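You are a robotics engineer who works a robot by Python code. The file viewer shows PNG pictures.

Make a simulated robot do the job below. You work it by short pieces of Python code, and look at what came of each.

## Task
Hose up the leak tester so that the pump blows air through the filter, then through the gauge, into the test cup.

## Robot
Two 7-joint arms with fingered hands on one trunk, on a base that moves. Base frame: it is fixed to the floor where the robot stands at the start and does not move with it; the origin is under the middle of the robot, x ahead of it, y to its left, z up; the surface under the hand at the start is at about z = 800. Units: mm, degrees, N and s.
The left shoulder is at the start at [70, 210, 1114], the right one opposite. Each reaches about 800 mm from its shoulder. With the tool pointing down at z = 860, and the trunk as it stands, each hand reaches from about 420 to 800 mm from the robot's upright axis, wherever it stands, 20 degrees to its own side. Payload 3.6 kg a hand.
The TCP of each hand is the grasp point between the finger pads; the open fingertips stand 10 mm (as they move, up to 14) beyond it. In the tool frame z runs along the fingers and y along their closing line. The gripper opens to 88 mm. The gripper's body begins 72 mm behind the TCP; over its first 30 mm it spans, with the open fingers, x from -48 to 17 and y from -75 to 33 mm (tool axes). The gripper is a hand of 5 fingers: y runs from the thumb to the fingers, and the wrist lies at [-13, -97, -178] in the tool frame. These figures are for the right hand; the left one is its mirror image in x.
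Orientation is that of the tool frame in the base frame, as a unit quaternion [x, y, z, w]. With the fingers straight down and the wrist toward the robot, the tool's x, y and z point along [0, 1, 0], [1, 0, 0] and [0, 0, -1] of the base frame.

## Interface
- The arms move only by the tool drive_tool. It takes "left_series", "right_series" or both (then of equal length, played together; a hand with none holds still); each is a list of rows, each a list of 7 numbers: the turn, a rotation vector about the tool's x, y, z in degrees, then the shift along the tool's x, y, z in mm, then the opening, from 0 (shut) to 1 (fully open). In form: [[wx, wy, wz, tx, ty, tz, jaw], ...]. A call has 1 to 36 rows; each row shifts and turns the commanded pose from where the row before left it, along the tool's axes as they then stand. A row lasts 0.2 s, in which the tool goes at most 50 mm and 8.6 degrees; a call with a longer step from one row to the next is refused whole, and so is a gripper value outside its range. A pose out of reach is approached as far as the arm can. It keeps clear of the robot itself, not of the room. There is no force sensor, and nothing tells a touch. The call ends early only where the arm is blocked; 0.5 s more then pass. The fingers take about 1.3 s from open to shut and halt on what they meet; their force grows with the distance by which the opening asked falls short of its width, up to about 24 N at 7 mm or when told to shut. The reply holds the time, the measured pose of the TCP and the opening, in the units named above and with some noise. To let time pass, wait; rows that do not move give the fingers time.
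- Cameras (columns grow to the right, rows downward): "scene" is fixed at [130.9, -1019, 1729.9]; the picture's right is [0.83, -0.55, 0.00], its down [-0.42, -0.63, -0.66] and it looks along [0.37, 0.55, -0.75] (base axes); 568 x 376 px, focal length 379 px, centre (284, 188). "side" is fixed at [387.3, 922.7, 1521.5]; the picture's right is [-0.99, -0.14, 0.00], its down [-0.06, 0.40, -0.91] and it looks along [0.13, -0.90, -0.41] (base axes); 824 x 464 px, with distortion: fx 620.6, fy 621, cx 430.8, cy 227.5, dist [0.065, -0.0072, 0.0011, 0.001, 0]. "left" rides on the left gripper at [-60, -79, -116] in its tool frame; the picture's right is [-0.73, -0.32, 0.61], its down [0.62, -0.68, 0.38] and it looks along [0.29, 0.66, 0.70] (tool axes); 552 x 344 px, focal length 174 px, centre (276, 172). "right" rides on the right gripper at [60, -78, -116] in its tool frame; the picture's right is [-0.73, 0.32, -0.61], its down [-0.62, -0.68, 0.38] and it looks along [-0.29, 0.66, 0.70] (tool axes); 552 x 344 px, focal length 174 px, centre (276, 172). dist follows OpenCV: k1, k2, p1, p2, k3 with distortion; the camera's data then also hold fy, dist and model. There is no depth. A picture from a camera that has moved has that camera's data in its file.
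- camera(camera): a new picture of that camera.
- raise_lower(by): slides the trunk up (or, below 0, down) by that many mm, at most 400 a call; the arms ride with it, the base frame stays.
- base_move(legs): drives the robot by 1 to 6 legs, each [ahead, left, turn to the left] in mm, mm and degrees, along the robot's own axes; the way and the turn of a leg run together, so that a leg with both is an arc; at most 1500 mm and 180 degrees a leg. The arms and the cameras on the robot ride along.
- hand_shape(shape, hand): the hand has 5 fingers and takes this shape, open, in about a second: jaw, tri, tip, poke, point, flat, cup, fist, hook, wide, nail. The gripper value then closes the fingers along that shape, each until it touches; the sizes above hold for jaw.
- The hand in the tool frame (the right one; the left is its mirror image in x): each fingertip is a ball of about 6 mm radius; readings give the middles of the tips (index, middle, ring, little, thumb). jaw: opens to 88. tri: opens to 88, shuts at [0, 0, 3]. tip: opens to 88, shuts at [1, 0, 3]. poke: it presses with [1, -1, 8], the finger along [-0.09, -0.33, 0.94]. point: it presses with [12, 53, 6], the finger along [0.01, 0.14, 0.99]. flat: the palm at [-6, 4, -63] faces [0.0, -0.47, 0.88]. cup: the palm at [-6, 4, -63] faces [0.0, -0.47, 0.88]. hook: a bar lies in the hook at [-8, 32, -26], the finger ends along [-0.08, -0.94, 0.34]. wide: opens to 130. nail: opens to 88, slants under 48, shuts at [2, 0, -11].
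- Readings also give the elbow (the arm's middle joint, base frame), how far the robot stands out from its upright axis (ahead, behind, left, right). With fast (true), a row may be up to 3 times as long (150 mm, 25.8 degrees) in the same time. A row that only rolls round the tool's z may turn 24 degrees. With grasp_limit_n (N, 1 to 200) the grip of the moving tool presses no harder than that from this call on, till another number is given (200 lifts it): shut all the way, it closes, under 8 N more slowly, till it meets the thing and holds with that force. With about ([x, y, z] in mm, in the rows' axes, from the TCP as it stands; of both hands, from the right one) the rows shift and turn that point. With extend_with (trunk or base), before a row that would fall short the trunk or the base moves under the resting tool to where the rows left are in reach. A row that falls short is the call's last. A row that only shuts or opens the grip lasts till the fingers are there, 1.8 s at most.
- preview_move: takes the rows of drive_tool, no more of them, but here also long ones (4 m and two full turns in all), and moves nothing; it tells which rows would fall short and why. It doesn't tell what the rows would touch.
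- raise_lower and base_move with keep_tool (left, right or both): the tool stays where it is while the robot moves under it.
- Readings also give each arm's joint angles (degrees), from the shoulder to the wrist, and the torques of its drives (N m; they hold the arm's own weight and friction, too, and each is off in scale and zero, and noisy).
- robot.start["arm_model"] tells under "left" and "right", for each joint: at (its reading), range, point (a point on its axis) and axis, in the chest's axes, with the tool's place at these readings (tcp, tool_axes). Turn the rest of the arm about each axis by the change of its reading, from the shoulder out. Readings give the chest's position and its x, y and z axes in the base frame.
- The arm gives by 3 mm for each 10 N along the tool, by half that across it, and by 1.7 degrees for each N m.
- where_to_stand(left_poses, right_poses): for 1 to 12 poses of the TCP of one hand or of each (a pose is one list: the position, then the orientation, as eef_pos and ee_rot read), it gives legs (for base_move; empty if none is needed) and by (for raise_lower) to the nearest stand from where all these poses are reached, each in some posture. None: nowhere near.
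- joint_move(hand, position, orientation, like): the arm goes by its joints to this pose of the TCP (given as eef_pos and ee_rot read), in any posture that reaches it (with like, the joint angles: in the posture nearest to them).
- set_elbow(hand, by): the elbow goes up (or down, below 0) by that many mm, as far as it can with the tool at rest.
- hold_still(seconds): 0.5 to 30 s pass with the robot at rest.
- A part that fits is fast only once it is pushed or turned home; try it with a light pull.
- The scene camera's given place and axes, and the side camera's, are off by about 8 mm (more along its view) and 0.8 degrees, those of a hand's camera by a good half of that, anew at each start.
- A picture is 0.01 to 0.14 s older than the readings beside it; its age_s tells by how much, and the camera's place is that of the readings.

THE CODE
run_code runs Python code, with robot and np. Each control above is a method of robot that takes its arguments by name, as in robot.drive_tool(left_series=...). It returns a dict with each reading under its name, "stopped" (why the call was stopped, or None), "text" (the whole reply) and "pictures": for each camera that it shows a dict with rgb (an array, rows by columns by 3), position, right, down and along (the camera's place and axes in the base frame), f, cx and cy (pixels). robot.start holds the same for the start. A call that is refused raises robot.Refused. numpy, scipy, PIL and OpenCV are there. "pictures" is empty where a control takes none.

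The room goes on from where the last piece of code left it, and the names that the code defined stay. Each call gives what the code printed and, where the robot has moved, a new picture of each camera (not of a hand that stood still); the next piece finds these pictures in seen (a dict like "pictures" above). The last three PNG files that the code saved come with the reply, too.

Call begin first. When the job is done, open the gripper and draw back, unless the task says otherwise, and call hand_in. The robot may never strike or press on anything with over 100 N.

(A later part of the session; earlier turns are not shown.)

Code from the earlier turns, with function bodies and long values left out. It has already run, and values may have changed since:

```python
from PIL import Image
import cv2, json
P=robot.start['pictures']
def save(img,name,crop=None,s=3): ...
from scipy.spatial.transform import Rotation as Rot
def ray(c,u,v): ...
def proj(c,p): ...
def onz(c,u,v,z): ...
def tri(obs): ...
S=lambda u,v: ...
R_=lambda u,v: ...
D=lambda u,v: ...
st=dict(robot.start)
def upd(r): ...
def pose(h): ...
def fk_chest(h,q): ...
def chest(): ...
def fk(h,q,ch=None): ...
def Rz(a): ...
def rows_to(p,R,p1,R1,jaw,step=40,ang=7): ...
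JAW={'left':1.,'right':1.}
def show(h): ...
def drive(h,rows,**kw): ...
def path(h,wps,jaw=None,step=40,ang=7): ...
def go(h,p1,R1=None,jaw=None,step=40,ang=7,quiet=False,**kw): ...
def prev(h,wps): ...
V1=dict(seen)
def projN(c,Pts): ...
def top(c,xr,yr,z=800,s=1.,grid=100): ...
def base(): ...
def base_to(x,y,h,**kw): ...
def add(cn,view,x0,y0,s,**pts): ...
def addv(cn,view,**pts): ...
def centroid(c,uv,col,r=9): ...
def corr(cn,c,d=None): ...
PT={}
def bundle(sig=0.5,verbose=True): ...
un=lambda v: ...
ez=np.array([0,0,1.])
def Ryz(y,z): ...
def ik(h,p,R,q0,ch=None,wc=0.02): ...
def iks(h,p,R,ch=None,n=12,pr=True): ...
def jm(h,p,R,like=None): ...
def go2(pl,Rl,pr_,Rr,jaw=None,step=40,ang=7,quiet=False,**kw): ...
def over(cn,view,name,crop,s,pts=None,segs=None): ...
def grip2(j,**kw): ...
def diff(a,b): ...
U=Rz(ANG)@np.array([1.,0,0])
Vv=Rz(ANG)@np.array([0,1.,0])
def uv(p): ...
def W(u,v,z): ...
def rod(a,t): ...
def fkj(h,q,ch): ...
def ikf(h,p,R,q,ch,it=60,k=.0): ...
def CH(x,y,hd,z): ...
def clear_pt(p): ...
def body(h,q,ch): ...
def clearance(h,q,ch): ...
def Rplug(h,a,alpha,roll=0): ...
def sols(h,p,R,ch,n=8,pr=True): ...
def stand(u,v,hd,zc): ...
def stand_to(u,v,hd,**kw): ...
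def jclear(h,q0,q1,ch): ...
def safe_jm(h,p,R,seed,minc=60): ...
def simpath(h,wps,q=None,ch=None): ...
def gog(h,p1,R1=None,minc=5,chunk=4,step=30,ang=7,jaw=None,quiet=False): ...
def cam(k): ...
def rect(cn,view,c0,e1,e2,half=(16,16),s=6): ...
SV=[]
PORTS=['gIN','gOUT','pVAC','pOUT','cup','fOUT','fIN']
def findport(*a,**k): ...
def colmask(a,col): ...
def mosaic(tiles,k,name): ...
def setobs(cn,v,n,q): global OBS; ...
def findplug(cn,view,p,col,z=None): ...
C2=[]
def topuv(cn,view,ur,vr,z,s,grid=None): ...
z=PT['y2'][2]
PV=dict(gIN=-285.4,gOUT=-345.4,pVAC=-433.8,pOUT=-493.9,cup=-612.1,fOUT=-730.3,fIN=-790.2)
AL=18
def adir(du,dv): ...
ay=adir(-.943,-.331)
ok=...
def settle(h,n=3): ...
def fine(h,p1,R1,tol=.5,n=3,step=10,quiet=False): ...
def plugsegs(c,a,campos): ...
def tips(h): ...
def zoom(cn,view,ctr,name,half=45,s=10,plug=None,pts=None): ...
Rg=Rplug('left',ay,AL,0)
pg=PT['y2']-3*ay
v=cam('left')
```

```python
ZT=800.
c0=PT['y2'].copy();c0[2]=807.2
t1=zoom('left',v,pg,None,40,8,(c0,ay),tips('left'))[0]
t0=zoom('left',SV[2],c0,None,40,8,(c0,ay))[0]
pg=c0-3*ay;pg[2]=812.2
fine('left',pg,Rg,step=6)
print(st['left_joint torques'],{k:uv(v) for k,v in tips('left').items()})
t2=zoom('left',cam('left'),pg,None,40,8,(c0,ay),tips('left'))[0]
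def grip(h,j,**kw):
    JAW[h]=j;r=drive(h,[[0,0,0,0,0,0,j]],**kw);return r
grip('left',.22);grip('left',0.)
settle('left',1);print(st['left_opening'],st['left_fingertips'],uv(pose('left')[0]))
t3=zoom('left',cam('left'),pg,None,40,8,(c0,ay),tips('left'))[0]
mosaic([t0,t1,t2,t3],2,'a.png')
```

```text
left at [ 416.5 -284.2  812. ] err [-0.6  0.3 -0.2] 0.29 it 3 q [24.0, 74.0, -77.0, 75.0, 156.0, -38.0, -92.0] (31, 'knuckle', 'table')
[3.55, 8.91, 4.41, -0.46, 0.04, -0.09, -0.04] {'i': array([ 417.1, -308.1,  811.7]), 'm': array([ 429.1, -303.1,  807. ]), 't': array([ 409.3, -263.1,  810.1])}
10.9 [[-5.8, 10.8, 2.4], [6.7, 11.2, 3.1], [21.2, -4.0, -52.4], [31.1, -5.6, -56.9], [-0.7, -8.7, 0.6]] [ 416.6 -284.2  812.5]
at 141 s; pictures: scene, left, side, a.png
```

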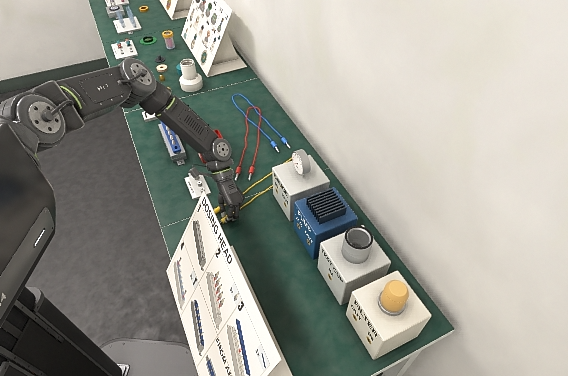

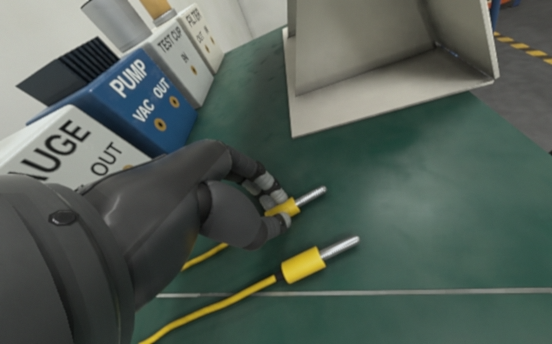

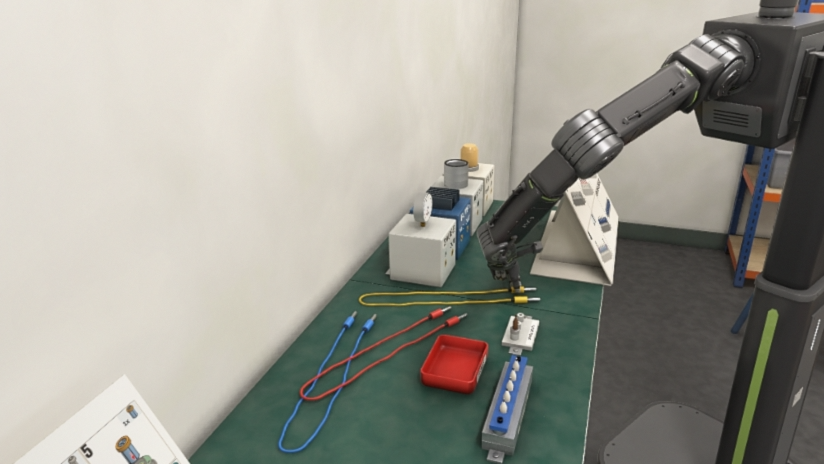

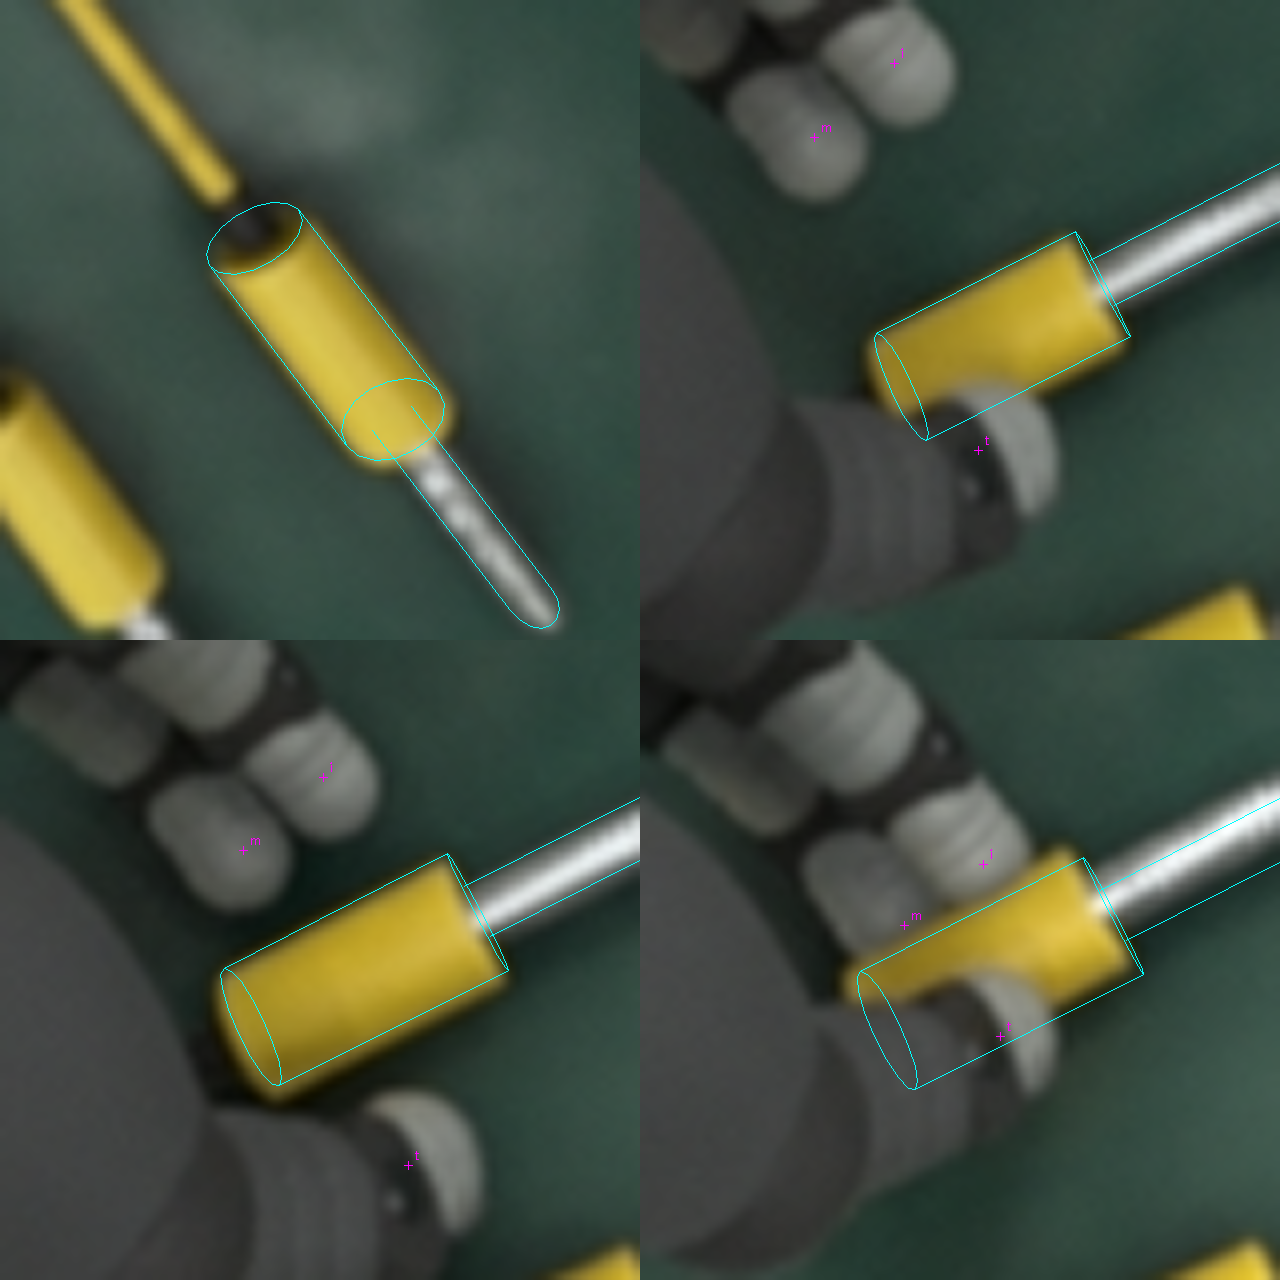

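```python
T=[]
def snap(h='left',half=45,s=6,plug=None,extra=None):
    v=cam(h);p,R=pose(h);sx=1 if h=='right' else -1
    pts=tips(h);pts.update(extra or {})
    return zoom(h,v,p+R@np.array([sx*15,0,8]),None,half,s,plug,pts)[0]
T.append(snap())
for dz in(8,32):
    go('left',pose('left')[0]+[0,0,dz],None,step=5,quiet=True);settle('left',1);print(st['left_opening'],st['left_fingertips']);T.append(snap())
upd(robot.hold_still(seconds=3));print(st['left_opening'],st['left_fingertips']);T.append(snap())
mosaic(T,2,'a.png')
```

```text
6.3 [[-5.8, 5.4, 1.5], [7.0, 7.3, 1.9], [21.4, -5.0, -50.4], [31.7, -5.4, -54.6], [-0.6, -5.1, 0.7]]
0.0 [[-6.3, -2.4, 1.3], [7.8, -7.2, -4.0], [22.4, -4.5, -54.6], [31.6, -5.1, -59.9], [-0.5, 12.4, -5.7]]
0.0 [[-6.3, -2.4, 1.3], [7.8, -7.2, -4.0], [20.8, -4.5, -55.3], [31.6, -5.1, -59.9], [-0.5, 12.4, -5.7]]
at 148 s; pictures: scene, left, side, a.png
```

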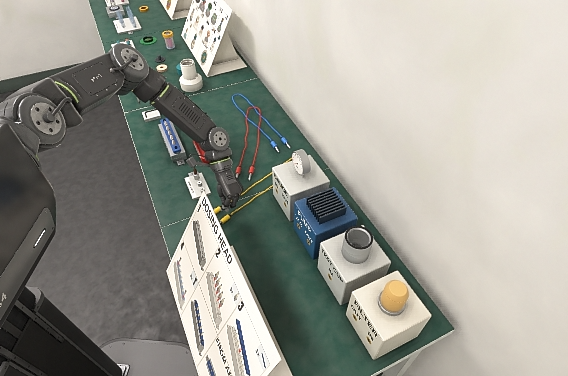

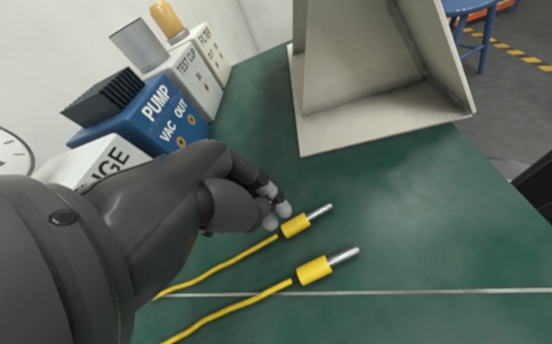

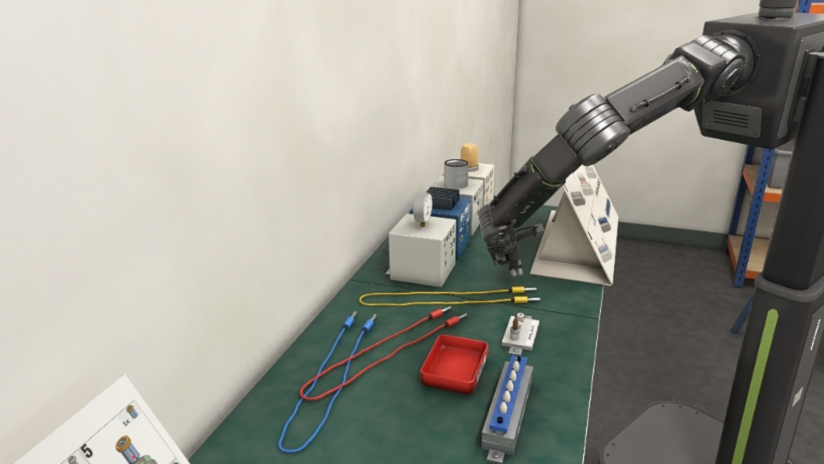

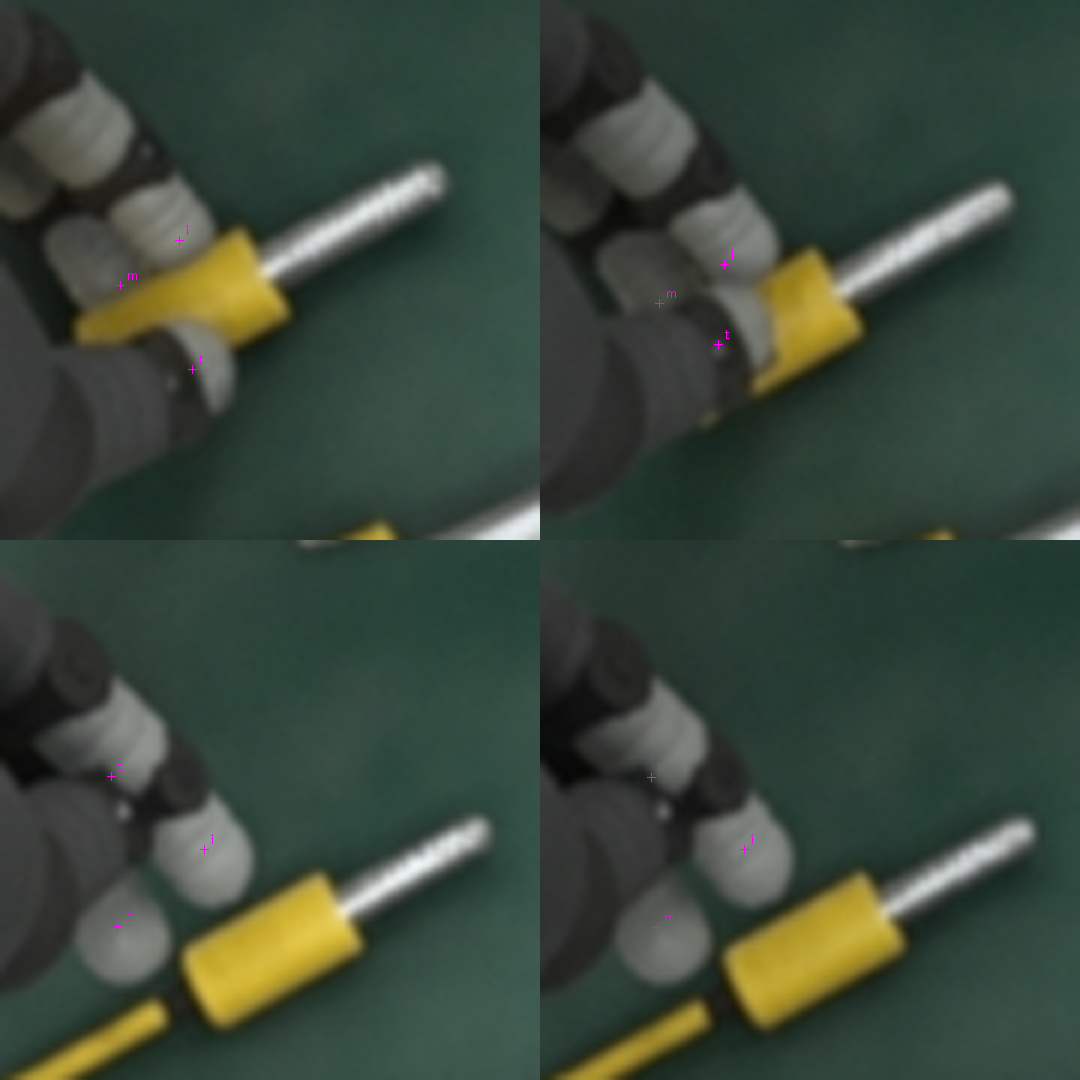

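```python
grip('left',.9);print(st['left_fingertips']);grip('left',.30);print(st['left_fingertips'],st['left_opening'])
def fitplug(cn,view,c0,a0,col,zfix=None,plane=None):
    """silhouette-free fit: body centroid + nipple ridge, laid on a plane (point, normal)"""
    c=corr(cn,view);pp,nn=plane if plane else (np.array([0,0,zfix]),ez)
    a=un(a0-(a0@nn)*nn);cc_=c0-((c0-pp)@nn)*nn
    for it in range(4):
        s_=np.cross(nn,a);im,A_,B_=rect(cn,view,cc_+16*a,a,s_,(40,16),4);A_=A_+16
        m=colmask(im,col);pk=np.percentile(m[(abs(A_)<12)&(abs(B_)<6)],85);mk=m>pk*.45
        rows=abs(B_[:,0])<12
        # ends of the body along the axis
        prof=np.clip(m[abs(B_[:,0])<5].max(0)/pk,0,1);xs=A_[0]
        wide=mk[rows].sum(0)/4>8.5
        idx=np.where(wide&(abs(xs)<24))[0]
        if len(idx)<8: return None
        x0,x1=xs[idx[0]],xs[idx[-1]]
        sel=mk&(A_>x0+4)&(A_<x1-3)&(abs(B_)<12);yb=B_[sel].mean()
        g=im.astype(float).min(-1);sel=(A_>x1+5)&(A_<x1+26)&(abs(B_)<8);bgv=np.percentile(g[sel],30);wgt=np.clip(np.minimum(g,bgv+45)-bgv-15,0,None)*sel
        yn=(wgt*B_).sum()/wgt.sum();xn=(wgt*A_).sum()/wgt.sum();xb=(x0+x1)/2
        cc_=cc_+xb*a+yb*s_;a=un((xn-xb)*a+(yn-yb)*s_)
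    return cc_,a,x1-x0
v=cam('left');r=fitplug('left',v,c0,ay,'y',807.2);print(uv(r[0]),np.round(uv(r[1]),3).tolist(),r[2])
zoom('left',v,r[0]+15*r[1],'a.png',45,8,r[:2],tips('left'));
```

```text
[[-7.6, 41.0, 4.9], [6.7, 45.2, 4.4], [21.2, -5.6, -45.6], [29.4, -7.3, -52.3], [0.3, -47.5, 1.8]]
[[-7.4, 17.6, 2.9], [8.0, 18.3, 3.0], [21.2, -6.2, -46.9], [30.3, -7.0, -52.1], [-0.2, -18.4, 1.8]] 25.5
[ 408.7 -288.2  807.2] [-0.923, -0.386, 0.0] 16.5
at 151 s; pictures: scene, left, side, a.png
```

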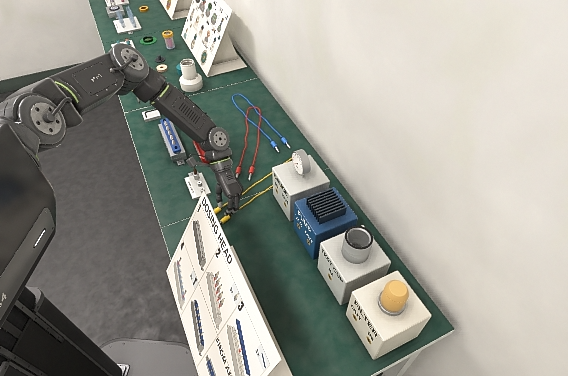

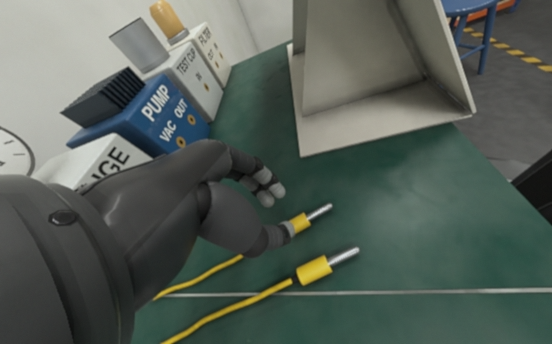

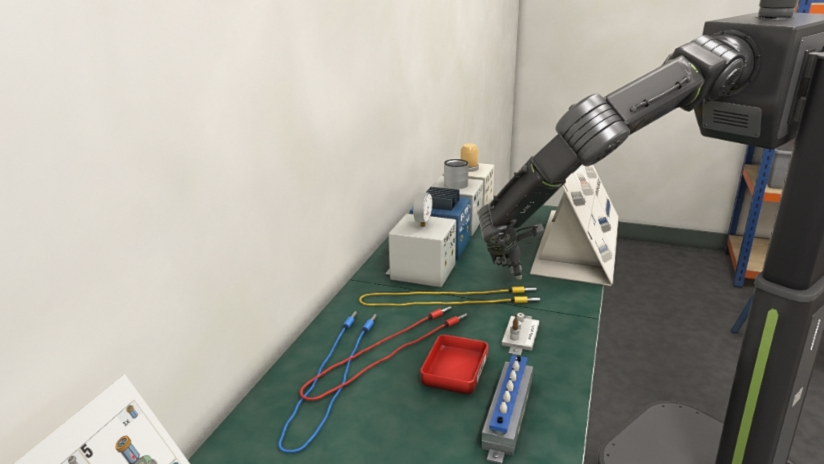

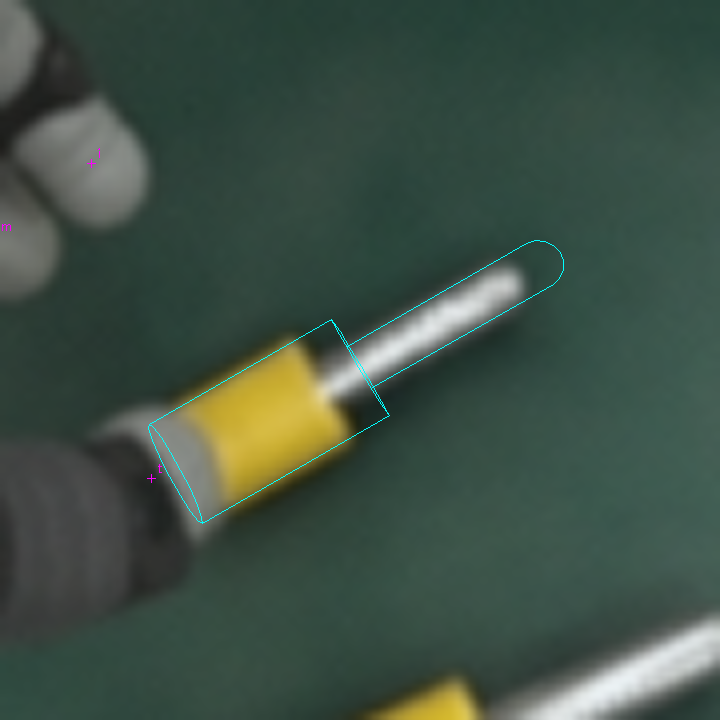

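```python
def fitplug(cn,view,c0,a0,col,zfix=None,plane=None):
    c=corr(cn,view);pp,nn=plane if plane else (np.array([0,0,zfix]),ez)
    a=un(a0-(a0@nn)*nn);cc_=c0-((c0-pp)@nn)*nn
    for it in range(5):
        s_=np.cross(nn,a);im,A_,B_=rect(cn,view,cc_+16*a,a,s_,(40,16),4);A_=A_+16;xs=A_[0]
        m=colmask(im,col);pk=np.percentile(m[(abs(A_)<13)&(abs(B_)<6)],85);mk=m>pk*.5
        wide=mk[abs(B_[:,0])<12].sum(0)/4>8.5;idx=np.where(wide&(abs(xs)<28))[0]
        if len(idx)<8: return None
        x0,x1=xs[idx[0]],xs[idx[-1]]
        d=un(cc_+14*a-c['position']);bul=7*abs(d@a)/abs(d@nn)*.75
        xf=x1-bul
        sel=mk&(A_>xf-9)&(A_<xf-2)&(abs(B_)<12);yb=B_[sel].mean();xb=A_[sel].mean()
        g=im.astype(float).min(-1);sel=(A_>x1+6)&(A_<xf+27)&(abs(B_)<8);bgv=np.percentile(g[sel],30);wgt=np.clip(np.minimum(g,bgv+45)-bgv-15,0,None)*sel
        yn=(wgt*B_).sum()/wgt.sum();xn=(wgt*A_).sum()/wgt.sum()
        a2=un((xn-xb)*a+(yn-yb)*s_);cc_=cc_+xb*a+yb*s_+(xf-14-xb)*a2;a=a2
    return cc_,a,x1-x0
c0,ay,_=fitplug('left',v,c0,ay,'y',807.2);print(uv(c0),np.round(uv(ay),3).tolist())
AL=12
Rg=Rplug('left',ay,AL,-4);pg=c0-2.5*ay;pg[2]=813
fine('left',pg+[0,0,15],Rg,n=1);grip('left',.27);fine('left',pg,Rg,step=6,n=2)
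for i in range(5):
    drive('left',path('left',[(pose('left')[0]-[0,0,1],None)]));p,R,sd=settle('left',2)
    print(i,uv(p),st['left_joint torques'],{k:round(v[2],1) for k,v in tips('left').items()})
    if min(v[2] for v in tips('left').values())<805.5: break
Image.fromarray(snap(plug=(c0,ay),s=8)).save('a.png')
```

```text
[ 414.3 -285.8  807.2] [-0.922, -0.386, 0.0]
left at [ 416.8 -284.2  827. ] err [ 0.2  0.6 -1. ] 0.23 it 1 q [8.0, 78.0, -62.0, 83.0, 164.0, -29.0, -102.0] (53, 'knuckle', 'table')
left at [ 417.2 -284.3  812.6] err [ 0.6  0.6 -0.4] 0.59 it 2 q [3.0, 75.0, -54.0, 81.0, 157.0, -30.0, -98.0] (38, 'knuckle', 'table')
0 [ 416.8 -284.2  812.2] [2.9, 10.3, 4.96, 0.07, 0.06, -0.1, -0.03] {'i': np.float64(811.8), 'm': np.float64(809.1), 't': np.float64(809.1)}
1 [ 415.6 -284.1  811.5] [2.56, 9.89, 4.71, 0.19, 0.05, -0.08, -0.04] {'i': np.float64(811.1), 'm': np.float64(808.4), 't': np.float64(808.2)}
2 [ 416.2 -284.1  811.8] [2.32, 9.28, 4.4, -0.09, 0.0, 0.01, -0.06] {'i': np.float64(811.3), 'm': np.float64(808.7), 't': np.float64(808.5)}
3 [ 416.2 -283.8  812.3] [1.41, 8.61, 3.6, -0.54, -0.1, 0.03, -0.12] {'i': np.float64(811.8), 'm': np.float64(809.2), 't': np.float64(809.5)}
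4 [ 416.2 -283.5  810.4] [2.1, 8.4, 4.39, 0.08, 0.02, 0.12, -0.13] {'i': np.float64(809.6), 'm': np.float64(808.1), 't': np.float64(807.7)}
at 168 s; pictures: scene, left, side, a.png
```

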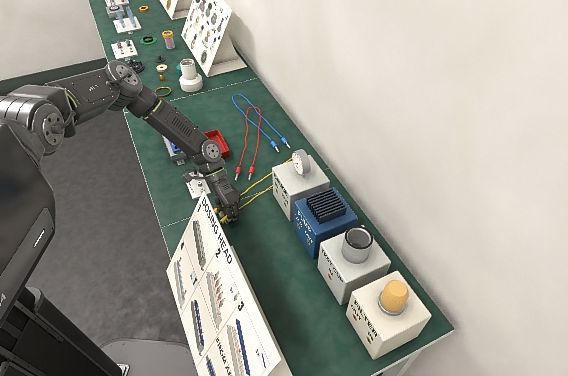

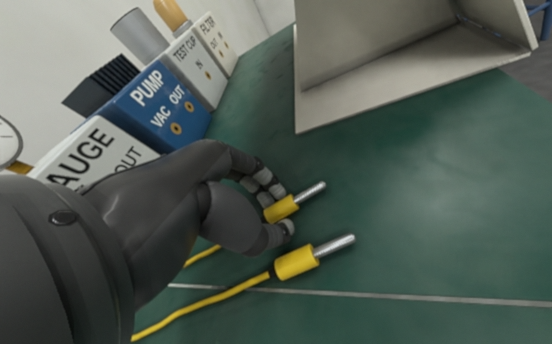

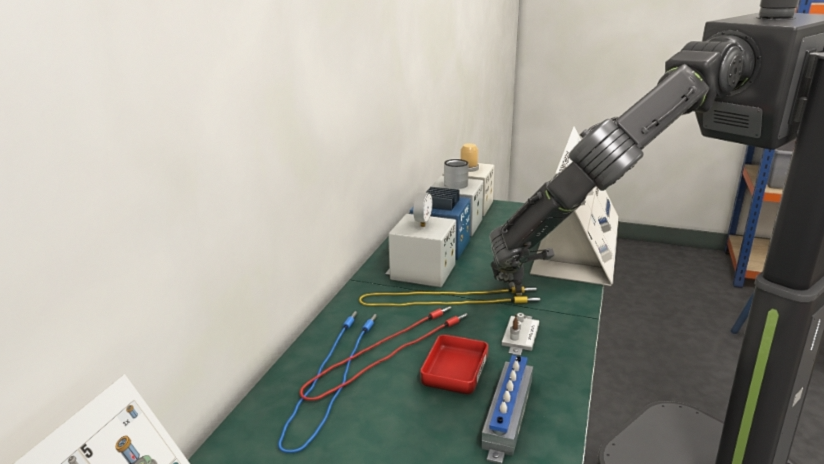

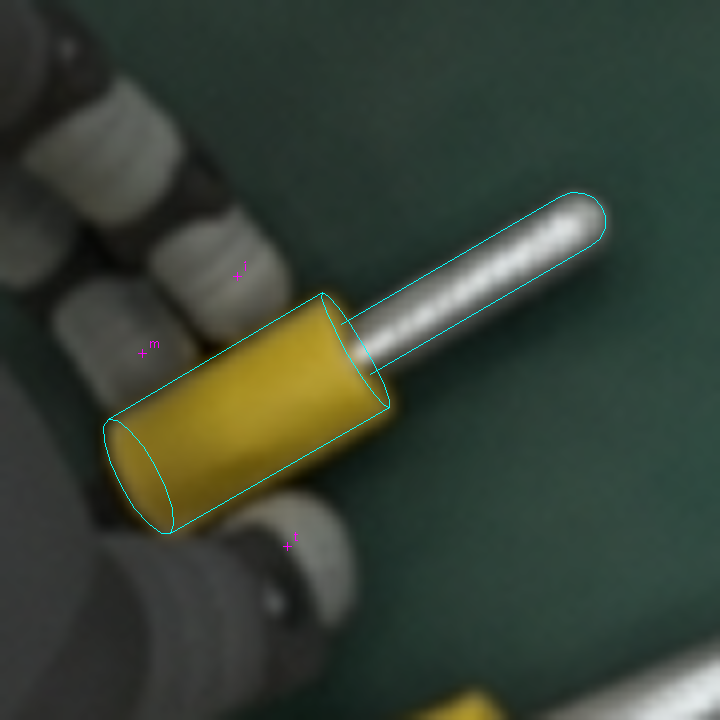

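```python
T=[]
grip('left',0.);settle('left',1);print(st['left_opening'],st['left_fingertips'],uv(pose('left')[0]));T.append(snap())
for dz in(10,30):
    go('left',pose('left')[0]+[0,0,dz],None,step=4,quiet=True);settle('left',1);print(st['left_opening'],st['left_fingertips'],uv(pose('left')[0]));T.append(snap())
upd(robot.hold_still(seconds=3));print(st['left_opening'],st['left_fingertips']);T.append(snap())
mosaic(T,2,'a.png')
```

```text
6.6 [[-12.2, 4.7, 3.3], [11.8, 6.8, 2.0], [21.2, -5.8, -48.8], [30.4, -7.6, -53.4], [-1.1, -12.2, 3.2]] [ 416.8 -283.   811.1]
2.4 [[-6.4, 6.9, 4.6], [5.4, 8.8, 3.7], [20.9, -3.5, -54.7], [31.1, -3.4, -59.3], [-4.1, -11.8, 2.7]] [ 415.1 -284.   816.8]
2.6 [[-6.7, 8.4, 4.4], [5.5, 6.6, 2.9], [20.9, -3.5, -54.7], [31.1, -3.4, -59.3], [-6.0, -12.3, 2.7]] [ 416.6 -284.3  849.7]
2.5 [[-6.7, 8.4, 4.4], [5.9, 7.5, 4.3], [20.9, -3.5, -54.7], [31.1, -3.4, -59.3], [-6.2, -10.8, 2.8]]
at 176 s; pictures: scene, left, side, a.png
```

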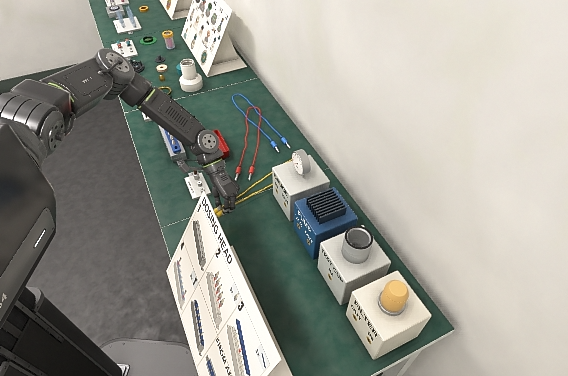

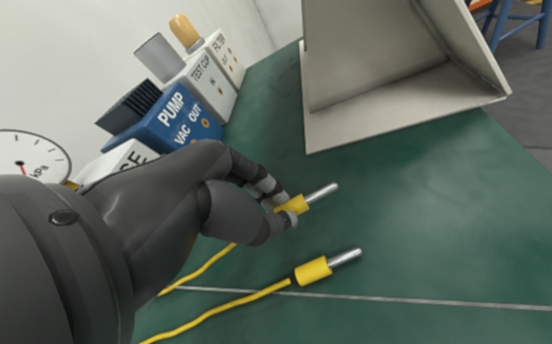

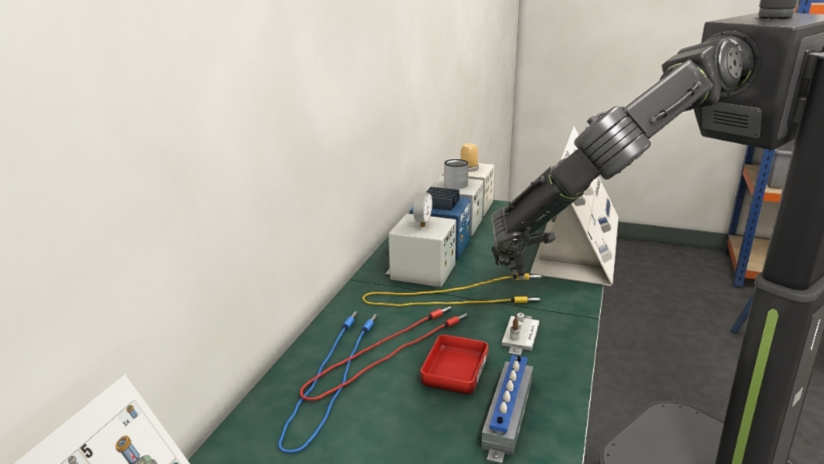

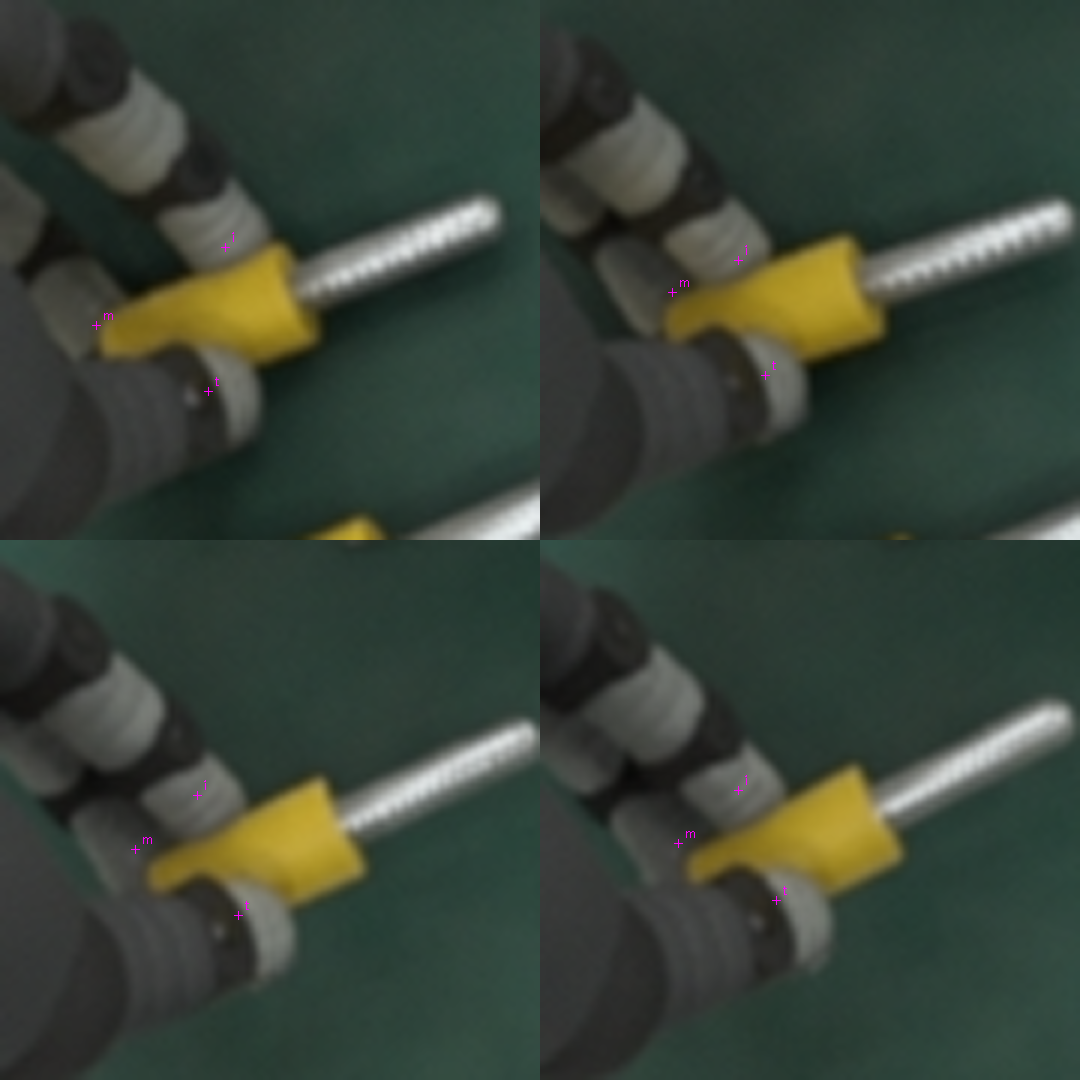

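```python
T=[]
for i in range(4):
    upd(robot.hold_still(seconds=4));print(st['left_opening'],st['left_fingertips']);T.append(snap(half=50,s=5))
mosaic(T,2,'a.png')
```

```text
2.5 [[-6.6, 7.9, 3.7], [8.3, 8.3, 3.5], [20.9, -3.5, -54.7], [31.1, -3.4, -59.3], [-4.0, -10.1, 2.8]]
2.9 [[-6.6, 7.9, 3.7], [8.3, 8.3, 3.5], [20.9, -3.5, -54.7], [31.1, -3.4, -59.3], [-5.3, -9.6, 2.8]]
2.1 [[-6.6, 7.9, 3.7], [7.3, 8.8, 4.1], [20.9, -3.5, -54.7], [31.1, -3.4, -59.3], [-4.2, -10.2, 3.4]]
2.9 [[-6.6, 7.9, 3.7], [6.8, 8.6, 4.3], [20.9, -3.5, -54.7], [31.1, -3.4, -59.3], [-4.2, -10.2, 3.4]]
at 192 s; pictures: scene, side, a.png
```

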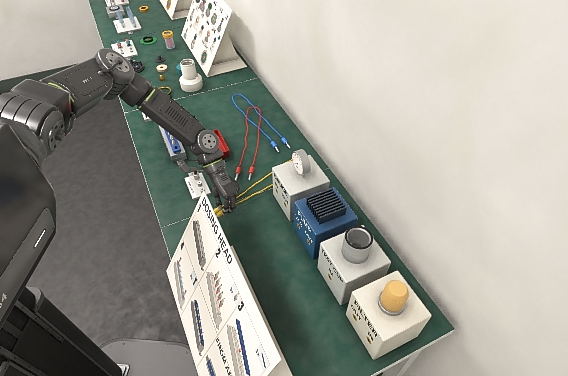

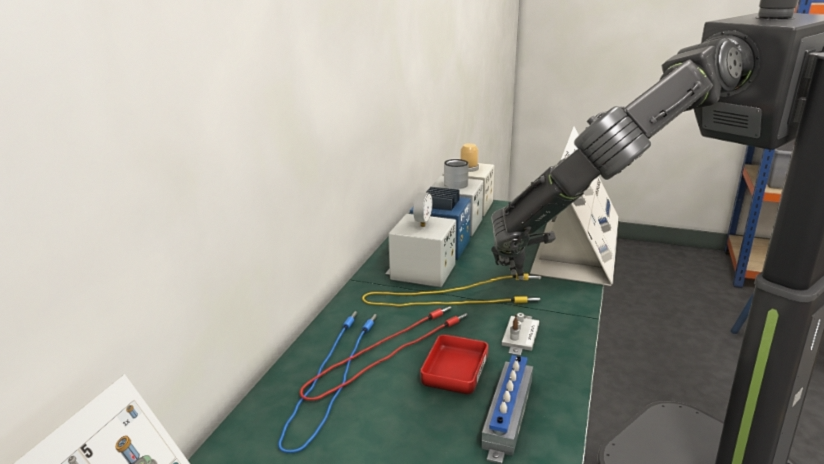

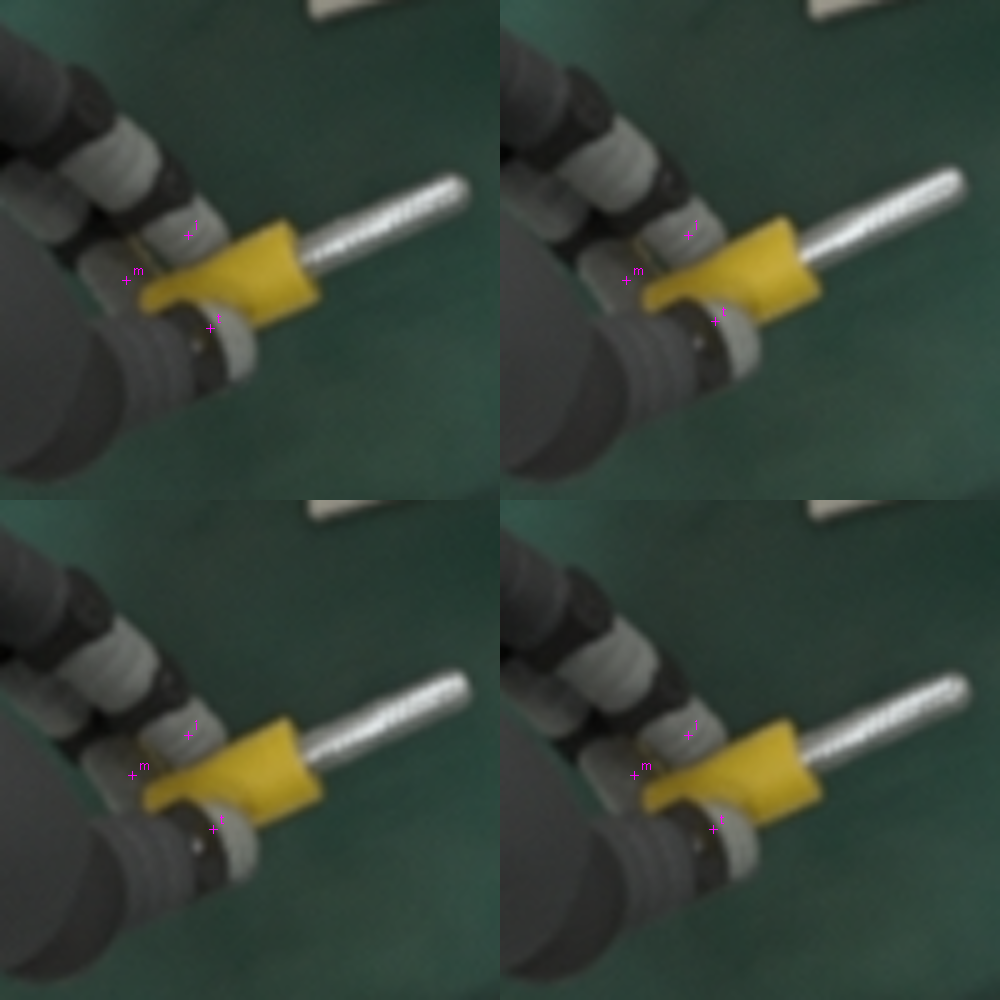

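```python
def inhand(h,col,view=None,y0=-1.,al=None):
    v=view or cam(h);p,R=camtool(h,v);sx=1 if h=='right' else -1
    al=np.radians(AL if al is None else al)
    r=fitplug(h,v,p+R@np.array([sx*5,y0,4]),R@np.array([sx*np.cos(al),0,np.sin(al)]),col,plane=(p+R@np.array([0,y0,0]),R[:,1]))
    return R.T@(r[0]-p),R.T@r[1],v
# nominal camera-in-tool transform, to get the tool pose that belongs to a picture
CT={}
for h in('left','right'):
    c=P[h];p0=np.array(robot.start[h+'_eef_pos']);R0_=Rot.from_quat(robot.start[h+'_ee_rot']).as_matrix()
    CT[h]=(R0_.T@(c['position']-p0),R0_.T@Rot.from_matrix(np.array([c['right'],c['down'],c['along']]).T).as_matrix())
def camtool(h,v):
    M=Rot.from_matrix(np.array([v['right'],v['down'],v['along']]).T).as_matrix();R=M@CT[h][1].T;return np.array(v['position'])-R@CT[h][0],R
print(CT['left'][0])
def burst(h,col,n=6):
    o=[]
    for i in range(n):
        upd(robot.hold_still(seconds=.5));c,a,v=inhand(h,col);o.append(np.r_[c,c+44*a]);print('  c',c,'tip',c+44*a,st[h+'_opening'],[st[h+'_fingertips'][k] for k in(0,1,4)])
    print('sd',np.std(o,0))
go('left',pose('left')[0]-[0,0,25],None,step=5,quiet=True)
burst('left','y')
grip('left',0.,grasp_limit_n=12);upd(robot.hold_still(seconds=1));burst('left','y')
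Image.fromarray(snap(half=50,s=8)).save('a.png')
```

```text
[ -57.4  -79.4 -115.9]
  c [-3.6 -1.   7.1] tip [-43.1  -1.   26.6] 2.9 [[-6.6, 7.9, 3.7], [6.8, 8.6, 4.3], [-4.2, -10.2, 3.4]]
  c [-3.9 -1.   7.1] tip [-43.2  -1.   26.7] 2.9 [[-6.6, 7.9, 3.7], [6.8, 8.6, 4.3], [-4.2, -10.2, 3.4]]
  c [-3.9 -1.   7.1] tip [-43.3  -1.   26.7] 2.9 [[-6.6, 7.9, 3.7], [6.8, 8.6, 4.3], [-4.2, -10.2, 3.4]]
  c [-3.9 -1.   7.2] tip [-43.3  -1.   26.7] 2.9 [[-6.6, 7.9, 3.7], [6.8, 8.6, 4.3], [-4.2, -10.2, 3.4]]
  c [-3.9 -1.   7.1] tip [-43.2  -1.   26.7] 2.9 [[-6.6, 7.9, 3.7], [6.8, 8.6, 4.3], [-4.2, -10.2, 3.4]]
  c [-3.8 -1.   7. ] tip [-43.2  -1.   26.7] 2.9 [[-6.6, 7.9, 3.7], [6.8, 8.6, 4.3], [-4.2, -10.2, 3.4]]
sd [0.1 0.  0.  0.1 0.  0. ]
  c [-3. -1.  7.] tip [-39.3  -1.   31.9] 4.6 [[-7.1, 9.1, 4.0], [6.9, 8.5, 4.3], [-2.7, -10.6, 3.7]]
  c [-3.1 -1.   7. ] tip [-39.4  -1.   31.9] 4.6 [[-7.1, 9.1, 4.0], [6.9, 8.5, 4.3], [-2.7, -10.6, 3.7]]
  c [-3.9 -1.   6.9] tip [-41.8  -1.   29.2] 4.6 [[-7.1, 9.1, 4.0], [6.9, 8.5, 4.3], [-3.6, -11.1, 2.7]]
  c [-3.8 -1.   6.9] tip [-41.8  -1.   29.1] 4.6 [[-7.1, 9.1, 4.0], [6.9, 8.5, 4.3], [-3.6, -11.1, 2.7]]
  c [-3.6 -1.   6.8] tip [-41.6  -1.   29. ] 4.6 [[-7.1, 9.1, 4.0], [6.9, 8.5, 4.3], [-3.6, -11.1, 2.7]]
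  c [-3.9 -1.   6.9] tip [-41.8  -1.   29.2] 4.6 [[-7.1, 9.1, 4.0], [6.9, 8.5, 4.3], [-3.6, -11.1, 2.7]]
sd [0.4 0.  0.1 1.1 0.  1.3]
at 202 s; pictures: scene, left, side, a.png
```

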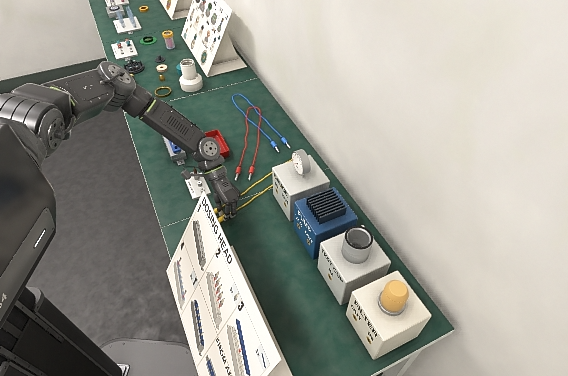

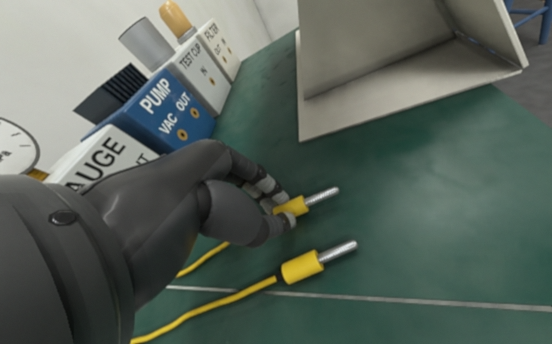

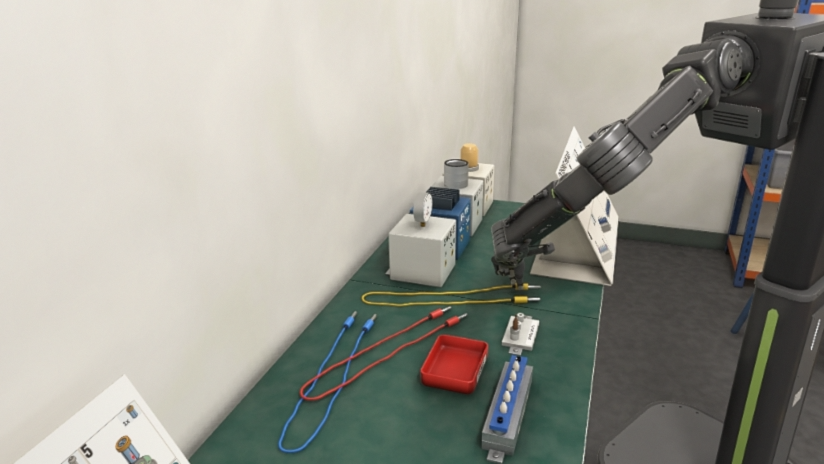

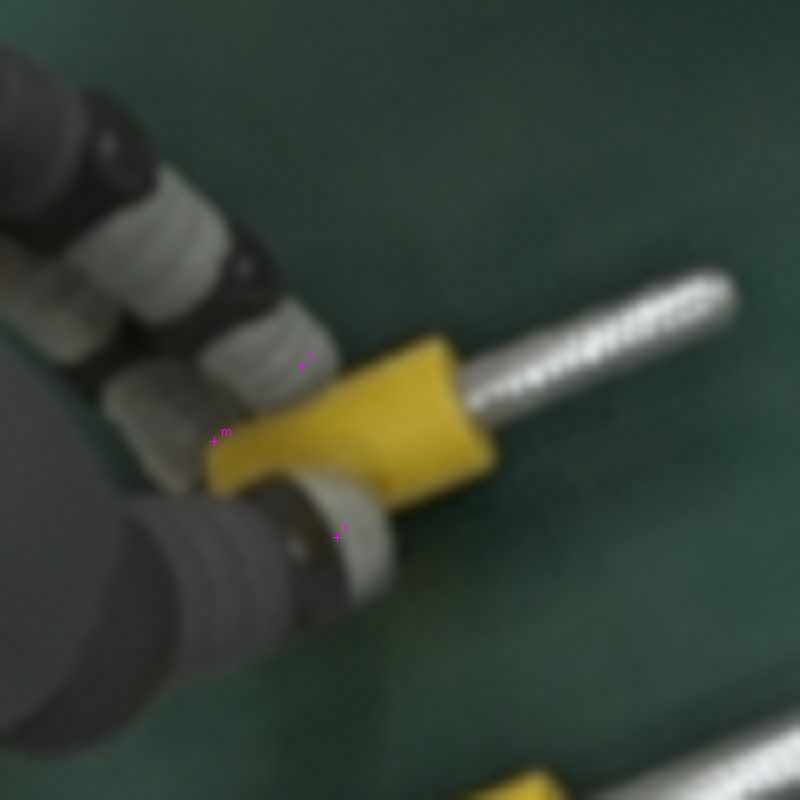

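```python
grip('left',0.,grasp_limit_n=200)
go('left',pose('left')[0]+[0,0,30],None,step=5,quiet=True)
o=[]
for i in range(5):
    upd(robot.hold_still(seconds=.5));r=robot.camera(camera='left');v=r['pictures']['left'];p,R=pose('left');o.append(R.T@(v['position']-p))
print(np.array(o),list(r.keys()))
def camavg(k,n=4):
    vs=[cam(k) for i in range(n)];v=dict(vs[-1]);v['rgb']=np.mean([x['rgb'] for x in vs],0).round().astype('u1')
    for key in('position','right','down','along'): v[key]=np.mean([x[key] for x in vs],0)
    return v
vl=camavg('left');vs=camavg('side');vc=camavg('scene')
c,a,_=inhand('left','y',vl);p,R=camtool('left',vl);cw,aw=p+R@c,R@a
print(c,c+44*a,uv(cw),uv(cw+44*aw))
mosaic([zoom('left',vl,cw+15*aw,None,50,7,(cw,aw))[0],zoom('side',vs,cw+15*aw,None,25,14,(cw,aw))[0]],2,'a.png')
```

```text
[[ -60.1  -78.7 -115.8]
 [ -60.1  -78.8 -115.9]
 [ -60.1  -78.8 -115.9]
 [ -60.1  -78.8 -115.9]
 [ -60.1  -78.8 -115.9]] ['stopped', 'text', 'taken', 'pictures']
Traceback (most recent call last):
  File "code45", line 13, in <module>
    c,a,_=inhand('left','y',vl);p,R=camtool('left',vl);cw,aw=p+R@c,R@a
          ~~~~~~^^^^^^^^^^^^^^^
  File "code44", line 6, in inhand
    return R.T@(r[0]-p),R.T@r[1],v
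                ~^^^
TypeError: 'NoneType' object is not subscriptable
at 207 s; pictures: scene, left, side
```

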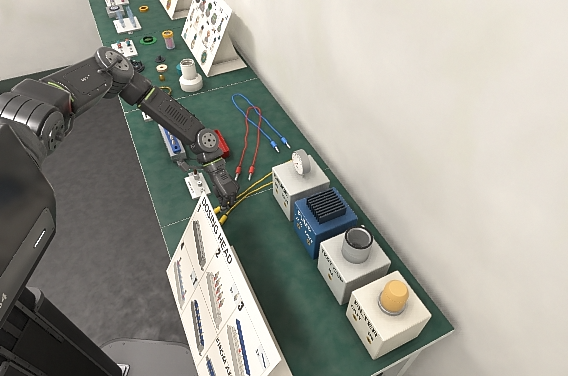

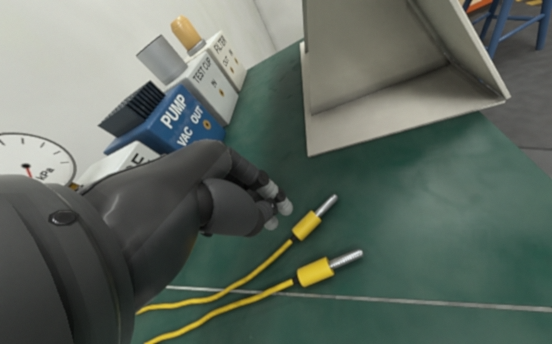

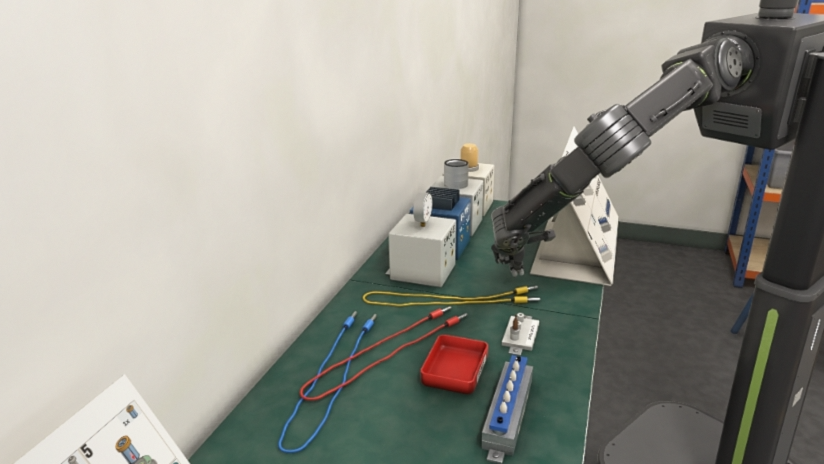

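```python
CT['left']=(np.array([-60.1,-78.8,-115.9]),CT['left'][1])
p,R=pose('left');v=cam('left')
for h in('left',):
    M=Rot.from_matrix(np.array([v['right'],v['down'],v['along']]).T).as_matrix();print(np.degrees(Rot.from_matrix((R.T@M)@CT[h][1].T).as_rotvec()).round(2).tolist());CT[h]=(CT[h][0],R.T@M)
cl=corr('left',v);c0=onz(cl,305,226,807.2);a0=un(onz(cl,335,197,807.2)-c0)
c0,ay,L_=fitplug('left',v,c0,a0,'y',807.2);print(uv(c0),np.round(uv(ay),3).tolist(),L_)
T=[zoom('left',v,c0+15*ay,None,45,6,(c0,ay))[0]]
upd(robot.hand_shape(shape='nail',hand='left'))
for j in(.45,.28,.15):
    grip('left',j);settle('left',1);print(j,st['left_opening'],st['left_fingertips']);T.append(snap())
grip('left',.28)
mosaic(T,2,'a.png')
```

```text
[-0.01, 0.03, -0.01]
[ 406.9 -285.5  807.2] [-0.773, -0.635, 0.0] 28.75
0.45 40.5 [[-0.7, 25.6, -11.2], [7.0, -2.2, -39.8], [20.9, -6.3, -46.5], [29.8, -6.7, -51.5], [-0.1, -26.4, -10.5]]
0.28 25.7 [[-1.3, 18.1, -11.0], [7.3, -2.8, -39.8], [19.6, -5.7, -45.3], [29.8, -6.7, -51.5], [-1.9, -18.8, -12.3]]
0.15 12.7 [[-2.9, 11.6, -10.1], [6.7, -3.3, -39.0], [20.8, -6.0, -47.4], [29.8, -6.7, -51.5], [-2.0, -12.8, -11.7]]
at 214 s; pictures: scene, left, side, a.png
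```

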